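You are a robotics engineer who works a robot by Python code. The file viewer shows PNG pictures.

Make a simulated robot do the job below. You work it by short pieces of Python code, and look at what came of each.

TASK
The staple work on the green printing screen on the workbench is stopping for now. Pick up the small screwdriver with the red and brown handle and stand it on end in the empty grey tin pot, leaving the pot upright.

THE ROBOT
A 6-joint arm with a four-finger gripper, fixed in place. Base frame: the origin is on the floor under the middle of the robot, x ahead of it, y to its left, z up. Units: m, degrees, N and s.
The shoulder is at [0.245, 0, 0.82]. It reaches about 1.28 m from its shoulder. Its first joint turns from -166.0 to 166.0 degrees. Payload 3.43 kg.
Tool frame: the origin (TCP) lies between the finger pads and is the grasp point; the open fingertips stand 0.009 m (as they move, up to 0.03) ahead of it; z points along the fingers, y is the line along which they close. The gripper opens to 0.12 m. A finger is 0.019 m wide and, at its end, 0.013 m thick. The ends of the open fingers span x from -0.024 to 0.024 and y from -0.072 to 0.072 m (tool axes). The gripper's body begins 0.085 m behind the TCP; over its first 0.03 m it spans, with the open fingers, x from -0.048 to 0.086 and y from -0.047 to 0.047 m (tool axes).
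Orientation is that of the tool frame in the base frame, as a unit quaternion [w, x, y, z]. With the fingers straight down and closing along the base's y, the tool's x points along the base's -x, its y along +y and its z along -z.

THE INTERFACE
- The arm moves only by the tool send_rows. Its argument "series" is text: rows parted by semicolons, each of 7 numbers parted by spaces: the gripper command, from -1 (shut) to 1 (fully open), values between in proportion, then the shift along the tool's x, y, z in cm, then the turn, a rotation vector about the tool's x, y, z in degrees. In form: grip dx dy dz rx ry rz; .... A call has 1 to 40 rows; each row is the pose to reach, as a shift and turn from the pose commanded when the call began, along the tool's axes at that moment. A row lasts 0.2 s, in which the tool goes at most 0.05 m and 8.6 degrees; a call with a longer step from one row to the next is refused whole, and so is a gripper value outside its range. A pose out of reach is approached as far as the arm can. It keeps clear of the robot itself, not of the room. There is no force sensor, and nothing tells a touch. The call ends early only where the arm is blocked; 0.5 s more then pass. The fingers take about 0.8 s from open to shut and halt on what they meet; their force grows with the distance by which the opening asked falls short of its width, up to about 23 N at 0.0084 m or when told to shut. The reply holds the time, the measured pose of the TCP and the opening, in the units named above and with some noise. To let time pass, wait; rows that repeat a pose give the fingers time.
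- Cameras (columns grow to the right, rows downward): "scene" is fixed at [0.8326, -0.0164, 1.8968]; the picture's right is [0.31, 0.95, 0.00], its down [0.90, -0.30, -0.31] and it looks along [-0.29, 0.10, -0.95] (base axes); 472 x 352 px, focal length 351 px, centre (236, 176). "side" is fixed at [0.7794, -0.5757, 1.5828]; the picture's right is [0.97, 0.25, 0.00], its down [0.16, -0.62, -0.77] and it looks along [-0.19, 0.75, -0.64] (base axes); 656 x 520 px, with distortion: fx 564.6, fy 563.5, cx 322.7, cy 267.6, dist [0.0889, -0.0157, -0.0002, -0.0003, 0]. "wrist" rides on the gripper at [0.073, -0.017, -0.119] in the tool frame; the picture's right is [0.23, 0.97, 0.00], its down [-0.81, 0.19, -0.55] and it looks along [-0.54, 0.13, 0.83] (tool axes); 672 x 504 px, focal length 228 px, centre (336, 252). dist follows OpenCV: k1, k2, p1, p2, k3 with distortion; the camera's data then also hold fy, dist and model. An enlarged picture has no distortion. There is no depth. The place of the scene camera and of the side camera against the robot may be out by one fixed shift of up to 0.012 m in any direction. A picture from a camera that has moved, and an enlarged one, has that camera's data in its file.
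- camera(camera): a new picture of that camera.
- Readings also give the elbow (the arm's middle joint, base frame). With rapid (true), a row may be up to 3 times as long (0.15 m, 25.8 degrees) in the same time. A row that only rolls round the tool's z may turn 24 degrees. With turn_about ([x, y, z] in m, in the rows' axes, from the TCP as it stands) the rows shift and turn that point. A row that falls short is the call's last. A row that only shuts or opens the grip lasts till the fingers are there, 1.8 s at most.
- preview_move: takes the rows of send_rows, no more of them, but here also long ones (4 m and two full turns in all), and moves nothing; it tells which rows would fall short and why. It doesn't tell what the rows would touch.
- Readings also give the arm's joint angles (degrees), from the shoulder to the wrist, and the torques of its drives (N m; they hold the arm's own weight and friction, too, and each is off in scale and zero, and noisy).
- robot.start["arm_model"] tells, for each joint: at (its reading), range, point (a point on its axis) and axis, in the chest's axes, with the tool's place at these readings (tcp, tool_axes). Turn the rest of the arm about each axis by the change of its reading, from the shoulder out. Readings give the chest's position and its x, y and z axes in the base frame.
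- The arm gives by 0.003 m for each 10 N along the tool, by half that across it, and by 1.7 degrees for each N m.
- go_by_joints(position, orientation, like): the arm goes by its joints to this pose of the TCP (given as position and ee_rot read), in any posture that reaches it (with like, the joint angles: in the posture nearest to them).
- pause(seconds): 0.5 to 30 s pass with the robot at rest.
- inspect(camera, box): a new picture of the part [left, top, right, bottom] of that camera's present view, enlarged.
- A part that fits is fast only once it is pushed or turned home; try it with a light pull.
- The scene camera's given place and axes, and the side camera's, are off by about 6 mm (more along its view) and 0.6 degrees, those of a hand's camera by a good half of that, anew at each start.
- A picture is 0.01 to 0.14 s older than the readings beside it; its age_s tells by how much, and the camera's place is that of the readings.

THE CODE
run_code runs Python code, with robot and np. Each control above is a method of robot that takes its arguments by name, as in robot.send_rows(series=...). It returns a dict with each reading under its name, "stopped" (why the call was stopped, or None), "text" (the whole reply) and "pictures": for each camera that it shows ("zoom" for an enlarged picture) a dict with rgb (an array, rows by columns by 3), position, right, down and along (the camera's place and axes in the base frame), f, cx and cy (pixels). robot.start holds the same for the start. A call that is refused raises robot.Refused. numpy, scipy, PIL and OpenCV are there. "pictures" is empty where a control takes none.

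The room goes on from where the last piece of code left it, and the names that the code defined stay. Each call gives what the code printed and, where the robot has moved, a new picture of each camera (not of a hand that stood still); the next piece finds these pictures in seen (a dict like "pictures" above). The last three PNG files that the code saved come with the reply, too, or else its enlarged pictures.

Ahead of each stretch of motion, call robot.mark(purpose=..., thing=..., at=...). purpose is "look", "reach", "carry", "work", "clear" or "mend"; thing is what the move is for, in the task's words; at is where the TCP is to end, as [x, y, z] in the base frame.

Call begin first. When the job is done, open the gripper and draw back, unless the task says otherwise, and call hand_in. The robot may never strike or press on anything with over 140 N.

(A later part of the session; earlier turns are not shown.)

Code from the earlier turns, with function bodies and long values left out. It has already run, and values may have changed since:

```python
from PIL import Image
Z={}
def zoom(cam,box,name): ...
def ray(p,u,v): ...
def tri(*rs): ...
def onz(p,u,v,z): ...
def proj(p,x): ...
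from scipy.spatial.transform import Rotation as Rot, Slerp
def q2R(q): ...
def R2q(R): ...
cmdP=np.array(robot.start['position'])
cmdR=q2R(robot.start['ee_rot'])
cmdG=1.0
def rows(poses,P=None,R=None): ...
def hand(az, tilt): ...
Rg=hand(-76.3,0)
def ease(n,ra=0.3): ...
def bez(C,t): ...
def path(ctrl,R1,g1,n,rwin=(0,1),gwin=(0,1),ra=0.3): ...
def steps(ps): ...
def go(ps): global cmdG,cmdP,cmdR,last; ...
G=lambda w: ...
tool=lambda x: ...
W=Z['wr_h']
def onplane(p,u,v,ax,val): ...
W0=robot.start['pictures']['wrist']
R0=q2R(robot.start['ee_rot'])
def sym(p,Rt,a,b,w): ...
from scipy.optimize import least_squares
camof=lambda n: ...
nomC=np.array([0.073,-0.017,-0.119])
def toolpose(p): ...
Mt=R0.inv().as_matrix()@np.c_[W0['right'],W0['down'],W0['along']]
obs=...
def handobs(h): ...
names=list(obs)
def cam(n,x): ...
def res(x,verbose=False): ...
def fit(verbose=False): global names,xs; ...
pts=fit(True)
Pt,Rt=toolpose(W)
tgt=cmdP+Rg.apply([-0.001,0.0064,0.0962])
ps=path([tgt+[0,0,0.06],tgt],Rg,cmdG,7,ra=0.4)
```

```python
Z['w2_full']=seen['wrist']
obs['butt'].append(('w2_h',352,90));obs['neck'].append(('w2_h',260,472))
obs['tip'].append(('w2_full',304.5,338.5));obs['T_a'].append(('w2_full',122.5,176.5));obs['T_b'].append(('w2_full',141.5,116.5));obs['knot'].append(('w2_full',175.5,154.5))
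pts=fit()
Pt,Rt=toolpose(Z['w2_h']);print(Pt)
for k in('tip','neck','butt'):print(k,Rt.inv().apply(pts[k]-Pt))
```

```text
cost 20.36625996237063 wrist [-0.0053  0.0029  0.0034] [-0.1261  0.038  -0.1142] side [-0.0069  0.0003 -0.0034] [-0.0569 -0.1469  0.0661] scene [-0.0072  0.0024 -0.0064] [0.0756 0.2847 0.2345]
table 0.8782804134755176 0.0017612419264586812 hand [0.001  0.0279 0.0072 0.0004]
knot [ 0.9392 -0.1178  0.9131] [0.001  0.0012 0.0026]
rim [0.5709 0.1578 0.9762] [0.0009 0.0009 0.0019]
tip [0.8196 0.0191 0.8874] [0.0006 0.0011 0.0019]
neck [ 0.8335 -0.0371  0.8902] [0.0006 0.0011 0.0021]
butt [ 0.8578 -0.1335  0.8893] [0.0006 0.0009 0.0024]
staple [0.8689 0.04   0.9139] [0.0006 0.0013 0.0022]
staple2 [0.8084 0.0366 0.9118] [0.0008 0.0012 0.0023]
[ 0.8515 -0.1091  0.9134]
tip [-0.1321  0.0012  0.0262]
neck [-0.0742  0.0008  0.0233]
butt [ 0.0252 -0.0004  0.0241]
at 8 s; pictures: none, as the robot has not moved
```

```python
tgt=cmdP+[0,0,-0.002]
robot.mark(purpose='reach',thing='small screwdriver with the red and brown handle',at=[float(v) for v in tgt])
go([(G(0.04),tgt,Rg),(G(0.025),tgt,Rg),(-1,tgt,Rg),(-1,tgt,Rg)])
zoom('wrist',[236,160,436,350],'w3_h')
zoom('side',[400,385,540,505],'si_g2')
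```

```text
t: 8.9
position: [0.8513, -0.1095, 0.9128]
ee_rot: [-0.002, 0.786, -0.619, 0.0]
opening: 0.022
joint angles: [10.5, 9.6, 0.0, 109.1, 0.3, 89.2, -114.1]
joint torques: [0.88, -25.69, -0.64, -17.06, 0.08, 0.02, 0.27]
elbow: [0.3255, -0.017, 1.3085]
joints allow a turn about the tool's z of: [280.0, -50.0]
chest position: [0.2558, 0.0001, 0.8169]
chest axes: [[0.9999, 0.0, -0.0133], [0.0, 1.0, 0.0], [0.0133, 0.0, 0.9999]]
pos err [-0.0002 -0.001   0.001 ] rot err [ 0.1801 -0.1415 -0.1431]
w3_h (504, 672, 3) {'position': array([ 0.8854, -0.1746,  1.0304]), 'right': array([-0.8926, -0.4509, -0.0032]), 'down': array([-0.3766,  0.7415,  0.5553]), 'along': array([-0.248 ,  0.4968, -0.8316]), 'f': 604.3, 'cx': 336.0, 'cy': 244.0, 'age_s': 0.044}
si_g2 (521, 656, 3) {'position': array([ 0.7794, -0.5757,  1.5828]), 'right': array([0.9677, 0.2521, 0.    ]), 'down': array([ 0.1602, -0.6151, -0.772 ]), 'along': array([-0.1946,  0.747 , -0.6357]), 'f': 2485.8, 'cx': -310.7, 'cy': -509.9, 'age_s': 0.041}
at 9 s; pictures: scene, wrist, side, w3_h.png, si_g2.png
```

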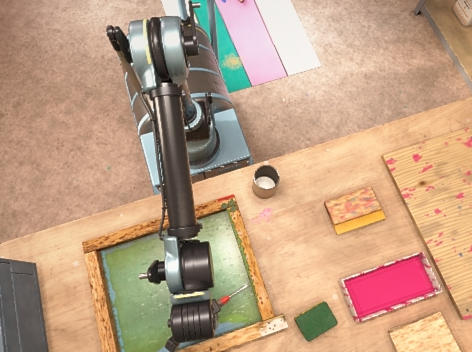

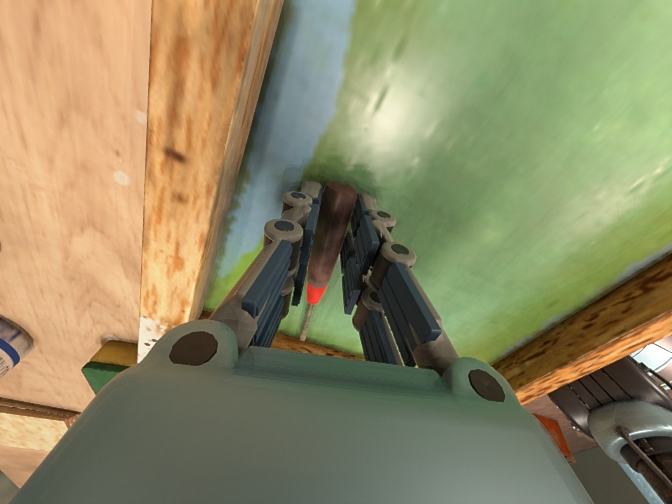

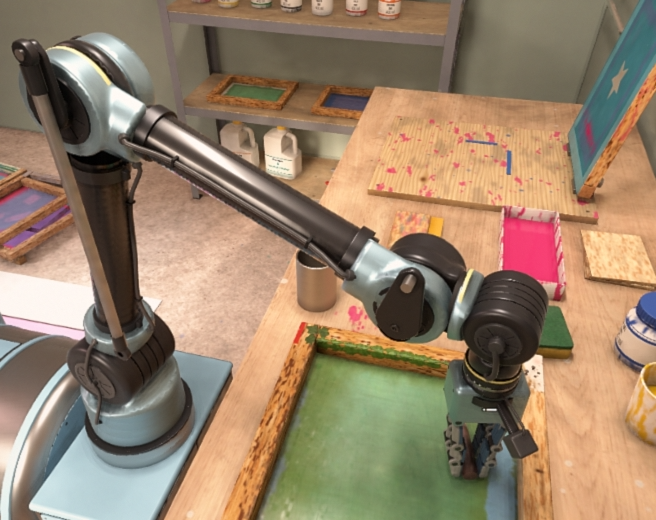

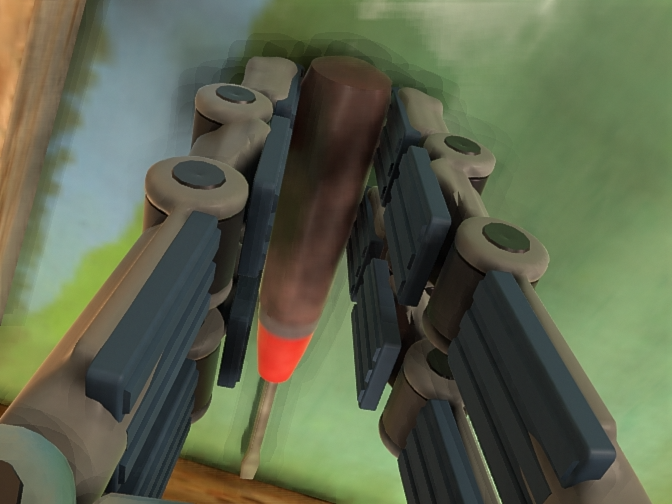

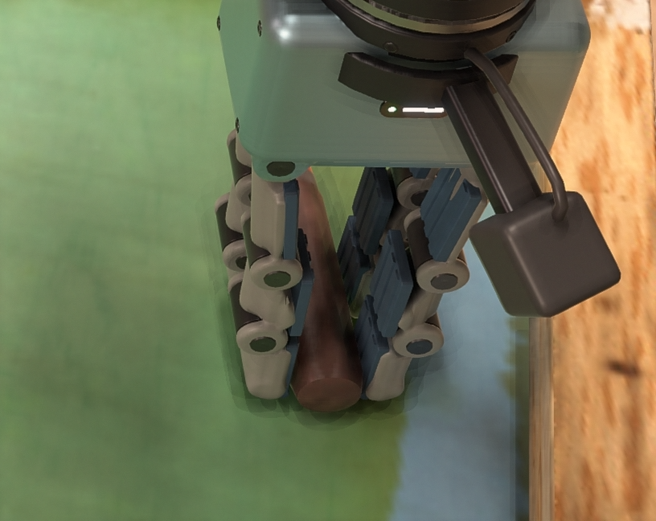

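```python
tipT=np.array([-0.132,0.0005,0.0245])
pot=pts['rim'].copy();az=-40;dirv=np.array([np.cos(np.radians(az)),np.sin(np.radians(az)),0])
Rp=hand(az,75)
tip0=cmdP+cmdR.apply(tipT);tip1=np.r_[pot[:2],1.0]-0.005*dirv
C=[tip0,tip0+[0,0,0.13],tip1+[0.04,-0.02,0.07],tip1]
T=np.linspace(0,1,400);sl=Slerp([0,1],Rot.concatenate([cmdR,Rp]))
sm=lambda t:(lambda u:u*u*(3-2*u))(np.clip((t-0.05)/0.93,0,1))
pose=lambda t:(-1,bez(C,t)-sl(sm(t)).apply(tipT),sl(sm(t)))
X=np.array([pose(t)[1] for t in T]);L=np.r_[0,np.cumsum(np.linalg.norm(np.diff(X,axis=0),axis=1))];print(L[-1]);L/=L[-1]
ps=[pose(np.interp(s,L,T)) for s in ease(22,0.3)]
print(steps(ps))
for g,p,r in ps[::2]:print(p,p+r.apply(tipT))
pv=robot.preview_move(series=rows(ps+[(-1,ps[-1][1]-[0,0,0.118],Rp),(0,ps[-1][1]-[0,0,0.05]-0.08*dirv,Rp)]));print(pv['text'])
if 'every row' in pv['text']:
    robot.mark(purpose='carry',thing='small screwdriver with the red and brown handle',at=[float(v) for v in ps[-1][1]])
    go(ps)
    zoom('wrist',[216,160,456,380],'w4_h')
    zoom('side',[225,110,425,325],'si_o')
    zoom('scene',[215,115,335,205],'sc_o')
```

```text
0.5100702590401404
(np.float64(0.03270115051174601), np.float64(6.701998141960431))
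[ 0.8515 -0.1085  0.9134] [0.8198 0.0196 0.8889]
[ 0.8502 -0.1078  0.9293] [0.8185 0.0203 0.9048]
[ 0.8399 -0.0994  0.9708] [0.8065 0.0271 0.9408]
[ 0.8173 -0.0767  1.025 ] [0.7795 0.0425 0.9762]
[ 0.7871 -0.0444  1.0731] [0.7465 0.0612 1.0009]
[ 0.7513 -0.006   1.1119] [0.7117 0.0809 1.0174]
[0.7104 0.0365 1.1401] [0.6761 0.101  1.0275]
[0.6653 0.0808 1.1565] [0.6397 0.1214 1.0311]
[0.6186 0.1228 1.1583] [0.6034 0.1415 1.0262]
[0.586  0.1484 1.1459] [0.577  0.1558 1.0122]
[0.5762 0.1543 1.1351] [0.5678 0.1606 1.0013]
every row is in reach
t: 14.2
position: [0.5733, 0.1559, 1.1345]
ee_rot: [0.207, 0.744, -0.273, 0.573]
opening: 0.022
joint angles: [-66.7, -23.9, 0.0, 99.5, -75.1, 106.0, -85.0]
joint torques: [-0.05, -2.96, 0.01, -18.33, -1.57, 0.14, 0.18]
elbow: [0.1656, -0.1863, 1.2804]
joints allow a turn about the tool's z of: [250.0, -80.0]
chest position: [0.2557, 0.0001, 0.817]
chest axes: [[0.9999, 0.0, -0.0132], [0.0, 1.0, 0.0], [0.0132, 0.0, 0.9999]]
pos err [-0.0021  0.0013  0.0007] rot err [ 0.1464 -0.2574 -0.0866]
w4_h (504, 672, 3) {'position': array([0.5113, 0.2309, 1.235 ]), 'right': array([-0.5816, -0.784 ,  0.2169]), 'down': array([-0.6894,  0.3336, -0.6429]), 'along': array([ 0.4317, -0.5235, -0.7345]), 'f': 521.9, 'cx': 336.0, 'cy': 210.8, 'age_s': 0.028}
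si_o (521, 656, 3) {'position': array([ 0.7794, -0.5757,  1.5828]), 'right': array([0.9677, 0.2521, 0.    ]), 'down': array([ 0.1602, -0.6151, -0.772 ]), 'along': array([-0.1946,  0.747 , -0.6357]), 'f': 1372.6, 'cx': 322.3, 'cy': 381.0, 'age_s': 0.026}
sc_o (352, 472, 3) {'position': array([ 0.8326, -0.0164,  1.8968]), 'right': array([0.3132, 0.9497, 0.    ]), 'down': array([ 0.9042, -0.2982, -0.3057]), 'along': array([-0.2903,  0.0957, -0.9521]), 'f': 1372.5, 'cx': 83.5, 'cy': 238.6, 'age_s': 0.044}
at 14 s; pictures: scene, wrist, side, w4_h.png, si_o.png, sc_o.png
```

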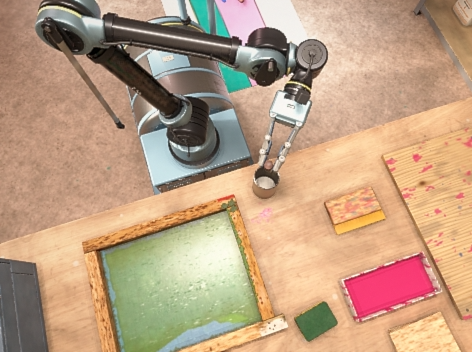

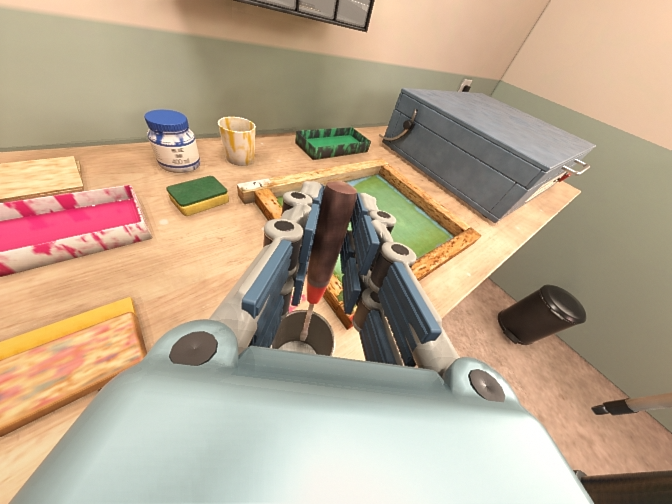

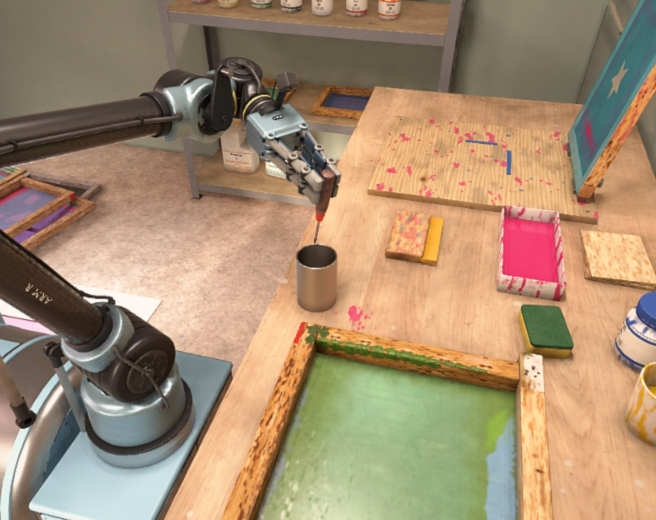

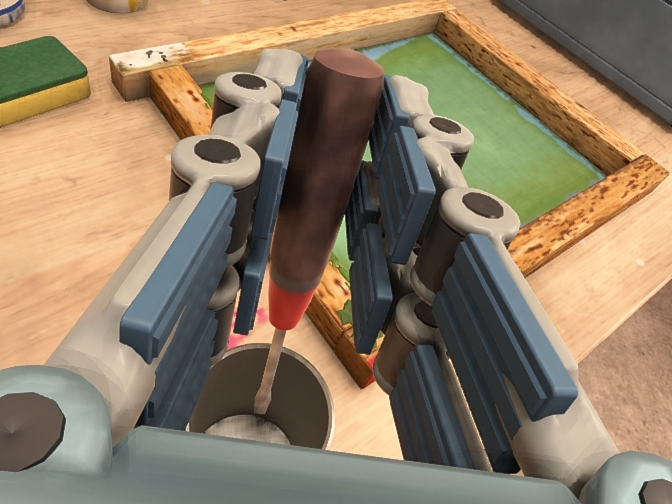

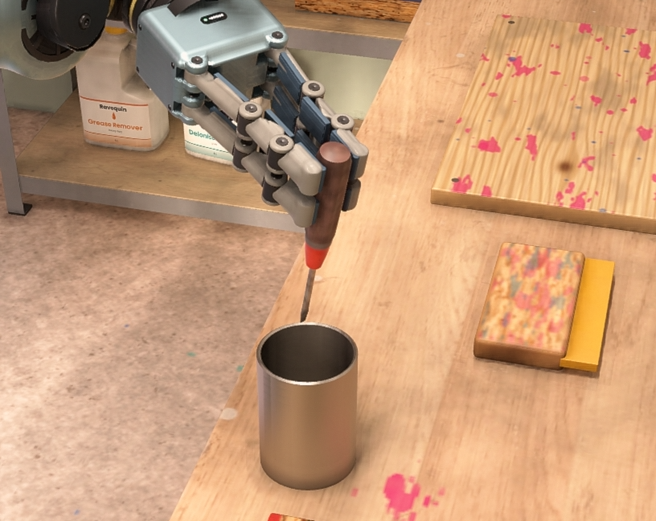

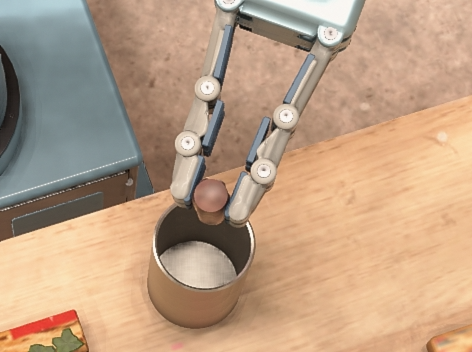

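```python
import cv2
Cw,Cs,Cc=[cam(n,xs) for n in('w4_h','si_o','sc_o')]
tipN,e=tri(ray(Cw,260,413),ray(Cs,303.5,321));print('tip',tipN,e)
buttN,e=tri(ray(Cw,349,63),ray(Cs,335,152),ray(Cc,210,195));print('butt',buttN,e,np.linalg.norm(buttN-tipN))
Pt,Rt=toolpose(Z['w4_h']);print('model',Pt+Rt.apply(tipT),Pt,cmdP)
def circ(p,c,r,img,col):
    a=np.linspace(0,2*np.pi,48,endpoint=False)
    for t in a:
        u=proj(p,c+r*np.array([np.cos(t),np.sin(t),0]));cv2.circle(img,(int(round(u[0]*2)),int(round(u[1]*2))),1,col,-1)
for n in('w4_h','sc_pot'):
    p=cam(n,xs);img=cv2.resize(p['rgb'],None,fx=2,fy=2,interpolation=cv2.INTER_CUBIC)
    circ(p,pot,0.033,img,(0,255,0));circ(p,np.r_[pot[:2],0.8815],0.033,img,(255,0,0));circ(p,np.r_[pot[:2],0.8785],0.036,img,(0,0,255))
    if n=='w4_h':img=img[600:950,300:780];img=cv2.resize(img,None,fx=2,fy=2)
    Image.fromarray(img).save('ov_'+n+'.png')
```

```text
tip [0.5668 0.1636 1.    ] [0.0, 0.0]
butt [0.5947 0.1379 1.1534] [0.0012, 0.0001, 0.0013] 0.15798738261101117
model [0.5669 0.1633 0.9999] [0.5745 0.1564 1.1338] [0.5754 0.1546 1.1338]
at 14 s; pictures: ov_w4_h.png, ov_sc_pot.png
```

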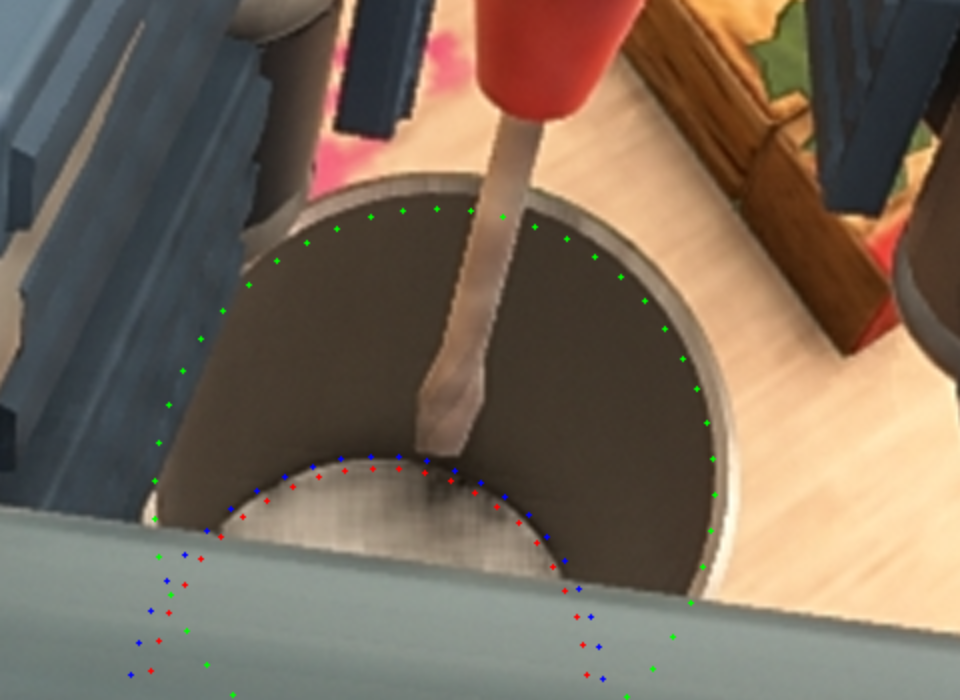

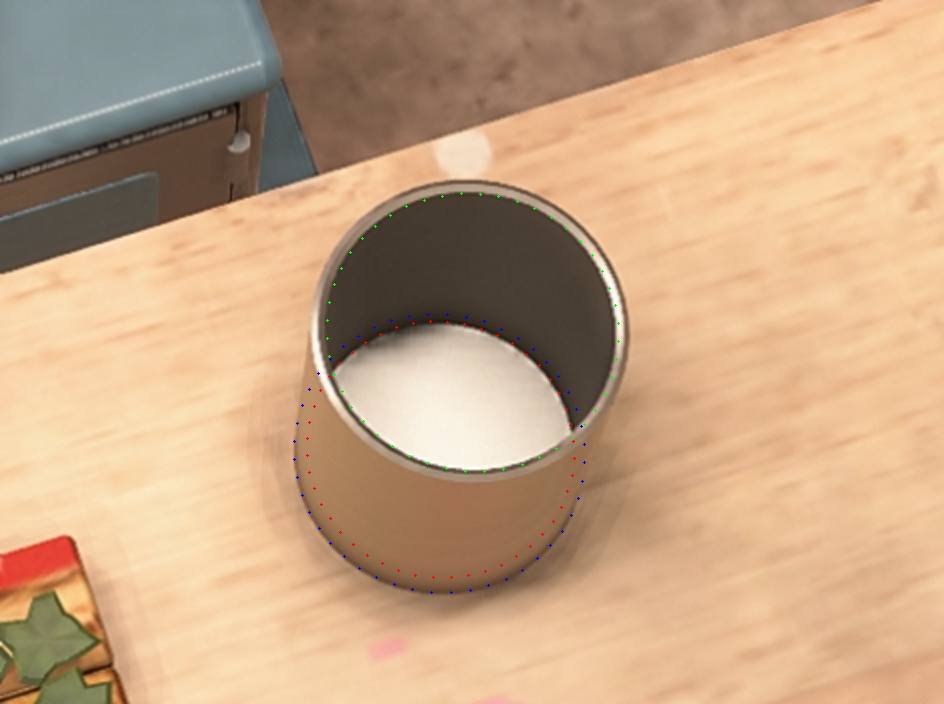

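```python
lat=np.array([-dirv[1],dirv[0],0])
tgt=cmdP+0.0035*dirv-0.0015*lat+[0,0,-0.1168]
robot.mark(purpose='carry',thing='small screwdriver with the red and brown handle',at=[float(v) for v in tgt])
ps=path([cmdP+[0,0,-0.08],tgt],Rp,-1,10,ra=0.45);print(steps(ps))
go(ps)
zoom('wrist',[216,160,456,380],'w4_i')
zoom('side',[245,185,385,325],'si_i')
zoom('scene',[220,130,320,205],'sc_i')
```

```text
(np.float64(0.020660255989076698), np.float64(9.272830673269393e-15))
t: 16.5
position: [0.5752, 0.1522, 1.0166]
ee_rot: [0.208, 0.746, -0.273, 0.57]
opening: 0.022
joint angles: [-65.7, -18.6, 0.0, 117.8, -74.9, 105.1, -85.4]
joint torques: [0.48, -5.35, -0.37, -16.6, -1.54, -0.03, 0.17]
elbow: [0.1804, -0.1453, 1.2929]
joints allow a turn about the tool's z of: [250.0, -80.0]
chest position: [0.2557, 0.0001, 0.817]
chest axes: [[0.9999, 0.0, -0.0132], [0.0, 1.0, 0.0], [0.0132, 0.0, 0.9999]]
pos err [-0.0019  0.001  -0.0004] rot err [ 0.202   0.1613 -0.1615]
w4_i (504, 672, 3) {'position': array([0.5138, 0.2263, 1.1168]), 'right': array([-0.5807, -0.7837,  0.2201]), 'down': array([-0.6929,  0.3338, -0.6391]), 'along': array([ 0.4274, -0.5237, -0.7369]), 'f': 521.9, 'cx': 336.0, 'cy': 210.8, 'age_s': 0.021}
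si_i (521, 656, 3) {'position': array([ 0.7794, -0.5757,  1.5828]), 'right': array([0.9677, 0.2521, 0.    ]), 'down': array([ 0.1602, -0.6151, -0.772 ]), 'along': array([-0.1946,  0.747 , -0.6357]), 'f': 2099.1, 'cx': 356.4, 'cy': 307.1, 'age_s': 0.052}
sc_i (352, 472, 3) {'position': array([ 0.8326, -0.0164,  1.8968]), 'right': array([0.3132, 0.9497, 0.    ]), 'down': array([ 0.9042, -0.2982, -0.3057]), 'along': array([-0.2903,  0.0957, -0.9521]), 'f': 1647.0, 'cx': 76.4, 'cy': 215.9, 'age_s': 0.037}
at 17 s; pictures: scene, wrist, side, w4_i.png, si_i.png, sc_i.png
```

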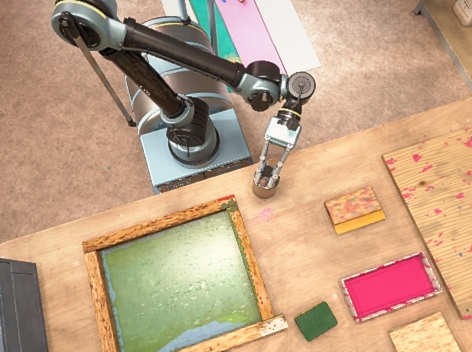

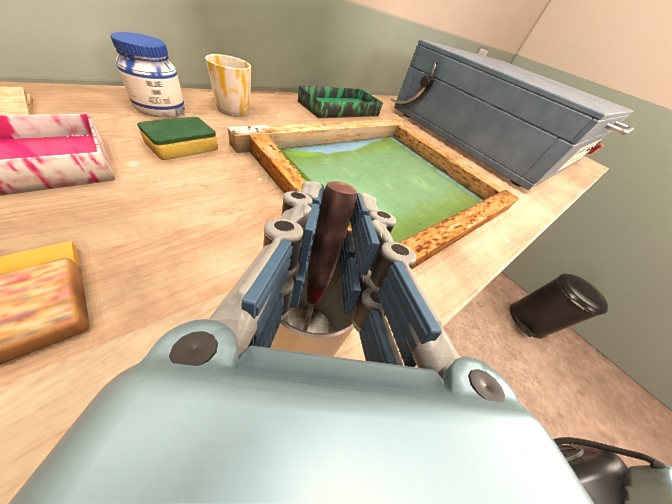

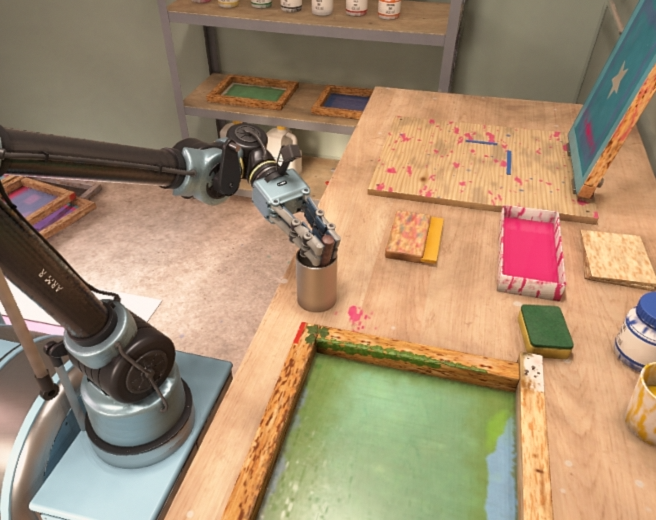

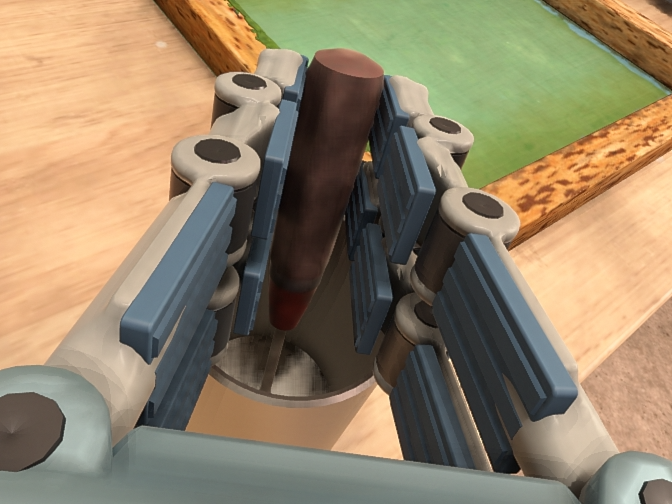

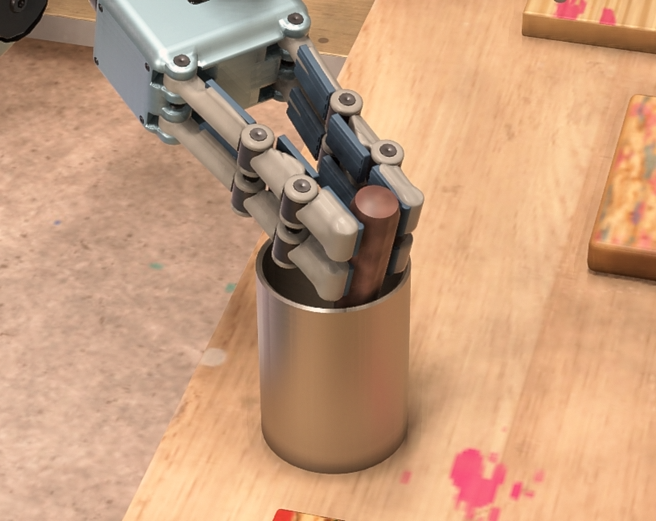

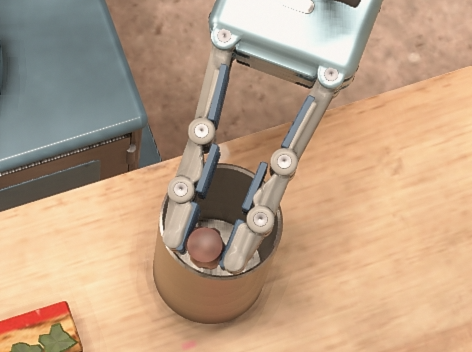

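```python
zt=Rp.apply([0,0,1]);end=cmdP-0.09*dirv+[0,0,0.09]
robot.mark(purpose='clear',thing='small screwdriver with the red and brown handle',at=[float(v) for v in end])
op=[(G(w),cmdP,Rp) for w in(0.02,0.028,0.04,0.056,0.072)]
g0=cmdG;cmdG=G(0.072)
back=path([cmdP-0.04*zt+[0,0,0.015],end],Rp,1,8,gwin=(0,0.7),ra=0.45);cmdG=g0
print(steps(op+back));pv=robot.preview_move(series=rows(op+back));print(pv['text'])
if 'every row' in pv['text']:
    go(op+back)
    zoom('wrist',[216,130,456,380],'w4_j')
    zoom('side',[245,185,385,325],'si_j')
    zoom('scene',[220,140,320,215],'sc_j')
```

```text
(np.float64(0.02798703873793605), np.float64(3.643783144938181e-15))
would fall short: row 12, 13 (row 12: joint 5 at its end (1 is at the shoulder); short by 0.009 m and 0.0 degrees; no clear posture reaches the last pose from here; it does with the tool turned by [3.0, -3.0, 14.0] degrees about the base axes)
at 17 s; pictures: scene, wrist, side
```

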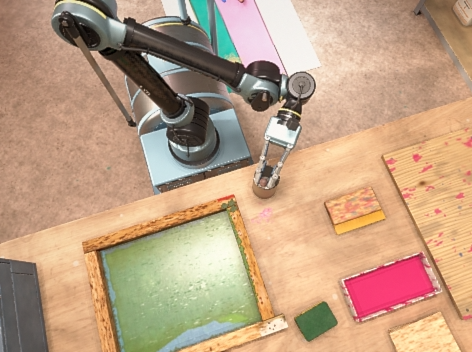

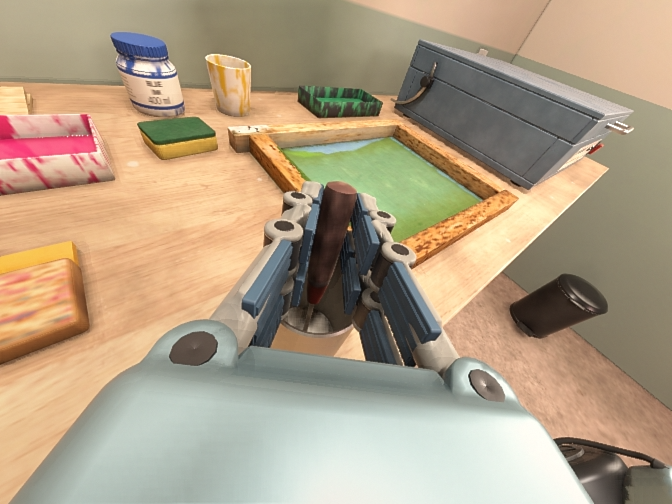

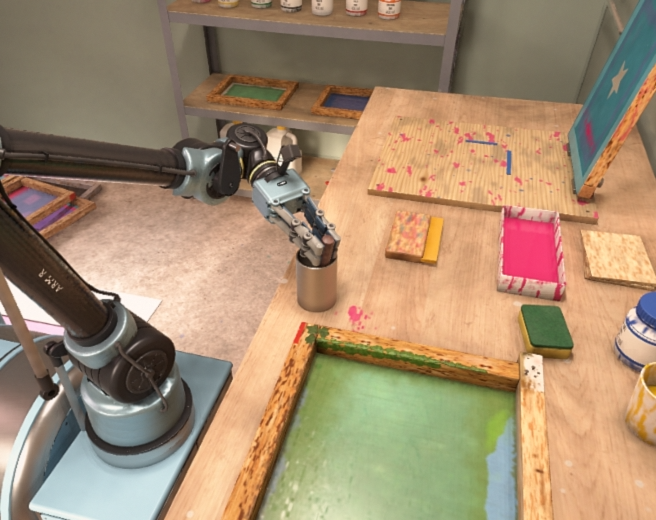

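```python
end=cmdP-0.06*dirv+[0,0,0.12];Re=hand(az,68)
cmdG=G(0.072)
back=path([cmdP-0.04*zt+[0,0,0.02],end],Re,1,8,rwin=(0.3,1),gwin=(0,0.7),ra=0.45);cmdG=g0
print(steps(op+back));pv=robot.preview_move(series=rows(op+back));print(pv['text'])
if 'every row' in pv['text']:
    robot.mark(purpose='clear',thing='small screwdriver with the red and brown handle',at=[float(v) for v in end])
    go(op+back)
    zoom('wrist',[216,130,456,380],'w4_j')
    zoom('side',[245,185,385,325],'si_j')
    zoom('scene',[220,140,320,215],'sc_j')
```

```text
(np.float64(0.029879712764101465), np.float64(2.190397913967508))
every row is in reach
t: 20.6
position: [0.5304, 0.1893, 1.1381]
ee_rot: [0.191, 0.778, -0.285, 0.526]
opening: 0.1199
joint angles: [-73.9, -22.5, 0.0, 96.1, -66.9, 112.0, -80.2]
joint torques: [0.45, -4.27, -0.69, -17.63, -1.36, 0.3, 0.15]
elbow: [0.1923, -0.1845, 1.2786]
joints allow a turn about the tool's z of: [250.0, -90.0]
chest position: [0.2557, 0.0001, 0.817]
chest axes: [[0.9999, 0.0, -0.0132], [0.0, 1.0, 0.0], [0.0132, 0.0, 0.9999]]
pos err [-0.0008 -0.0005  0.0011] rot err [ 0.0702 -0.1502 -0.1365]
w4_j (504, 672, 3) {'position': array([0.4783, 0.2587, 1.2484]), 'right': array([-0.5616, -0.8001,  0.2108]), 'down': array([-0.7465,  0.3801, -0.5462]), 'along': array([ 0.3568, -0.4641, -0.8107]), 'f': 459.3, 'cx': 336.0, 'cy': 246.0, 'age_s': 0.043}
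si_j (521, 656, 3) {'position': array([ 0.7794, -0.5757,  1.5828]), 'right': array([0.9677, 0.2521, 0.    ]), 'down': array([ 0.1602, -0.6151, -0.772 ]), 'along': array([-0.1946,  0.747 , -0.6357]), 'f': 2099.1, 'cx': 356.4, 'cy': 307.1, 'age_s': 0.04}
sc_j (352, 472, 3) {'position': array([ 0.8326, -0.0164,  1.8968]), 'right': array([0.3132, 0.9497, 0.    ]), 'down': array([ 0.9042, -0.2982, -0.3057]), 'along': array([-0.2903,  0.0957, -0.9521]), 'f': 1647.0, 'cx': 76.4, 'cy': 169.0, 'age_s': 0.025}
at 21 s; pictures: scene, wrist, side, w4_j.png, si_j.png, sc_j.png
```

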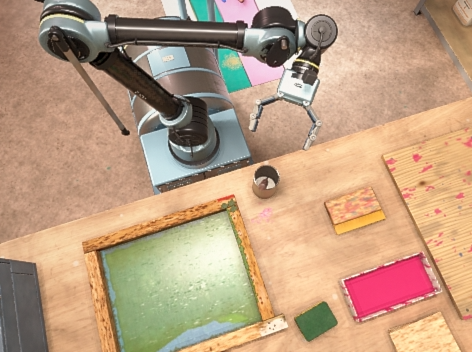

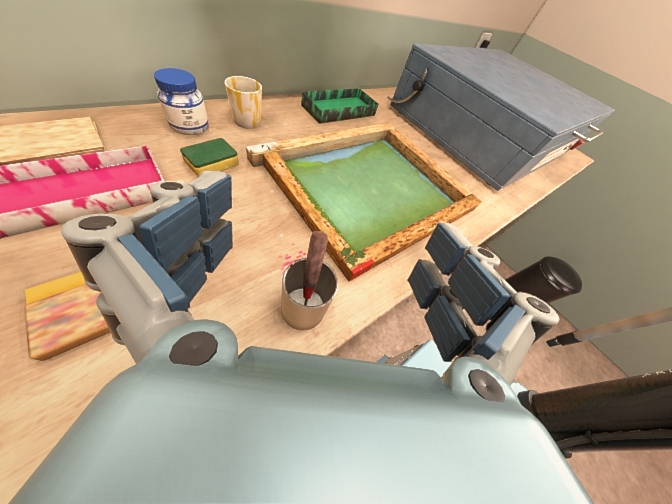

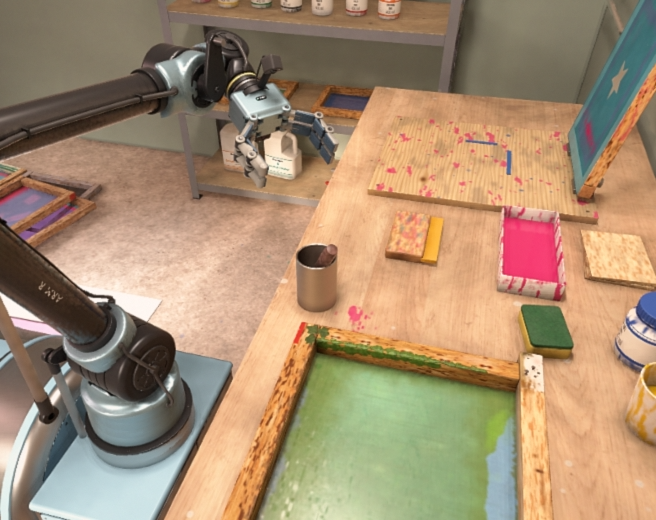

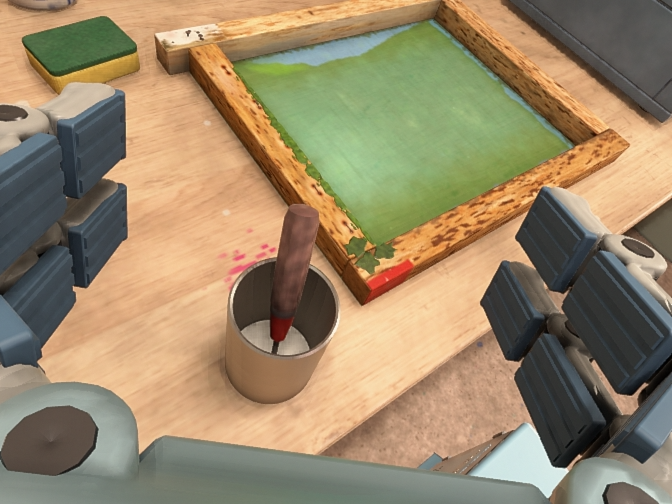

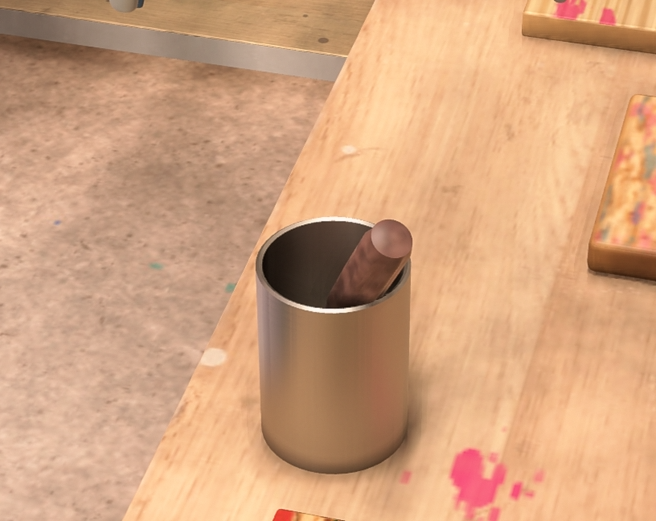

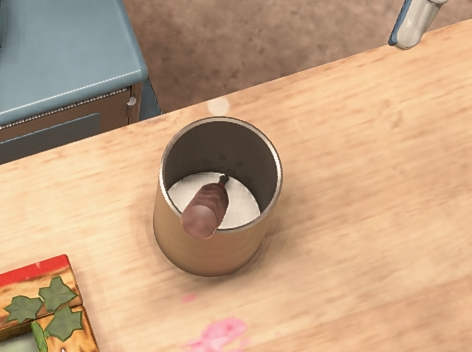

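```python
Cw,Cs,Cc=[cam(n,xs) for n in('w4_j','si_j','sc_j')]
b,e=tri(ray(Cw,303,211),ray(Cs,392,239),ray(Cc,200,220));t=onz(Cc,225,176,0.882)
print(b,e,t,np.linalg.norm(b-t),'lean',np.degrees(np.arccos((b-t)[2]/np.linalg.norm(b-t))))
print('rim now',tri(ray(Cs,333,265),ray(Cc,221.5,174)),'before',pot)
```

```text
[0.605  0.1302 1.0192] [0.0014, 0.0003, 0.0015] [0.546 0.177 0.882] 0.15656162309720548 lean 28.759234128969002
rim now (array([0.5707, 0.1576, 0.9765]), [0.0002, 0.0002]) before [0.5709 0.1578 0.9762]
at 21 s; pictures: none, as the robot has not moved
```

Request:
hand_in()

```text
Handed in.
```

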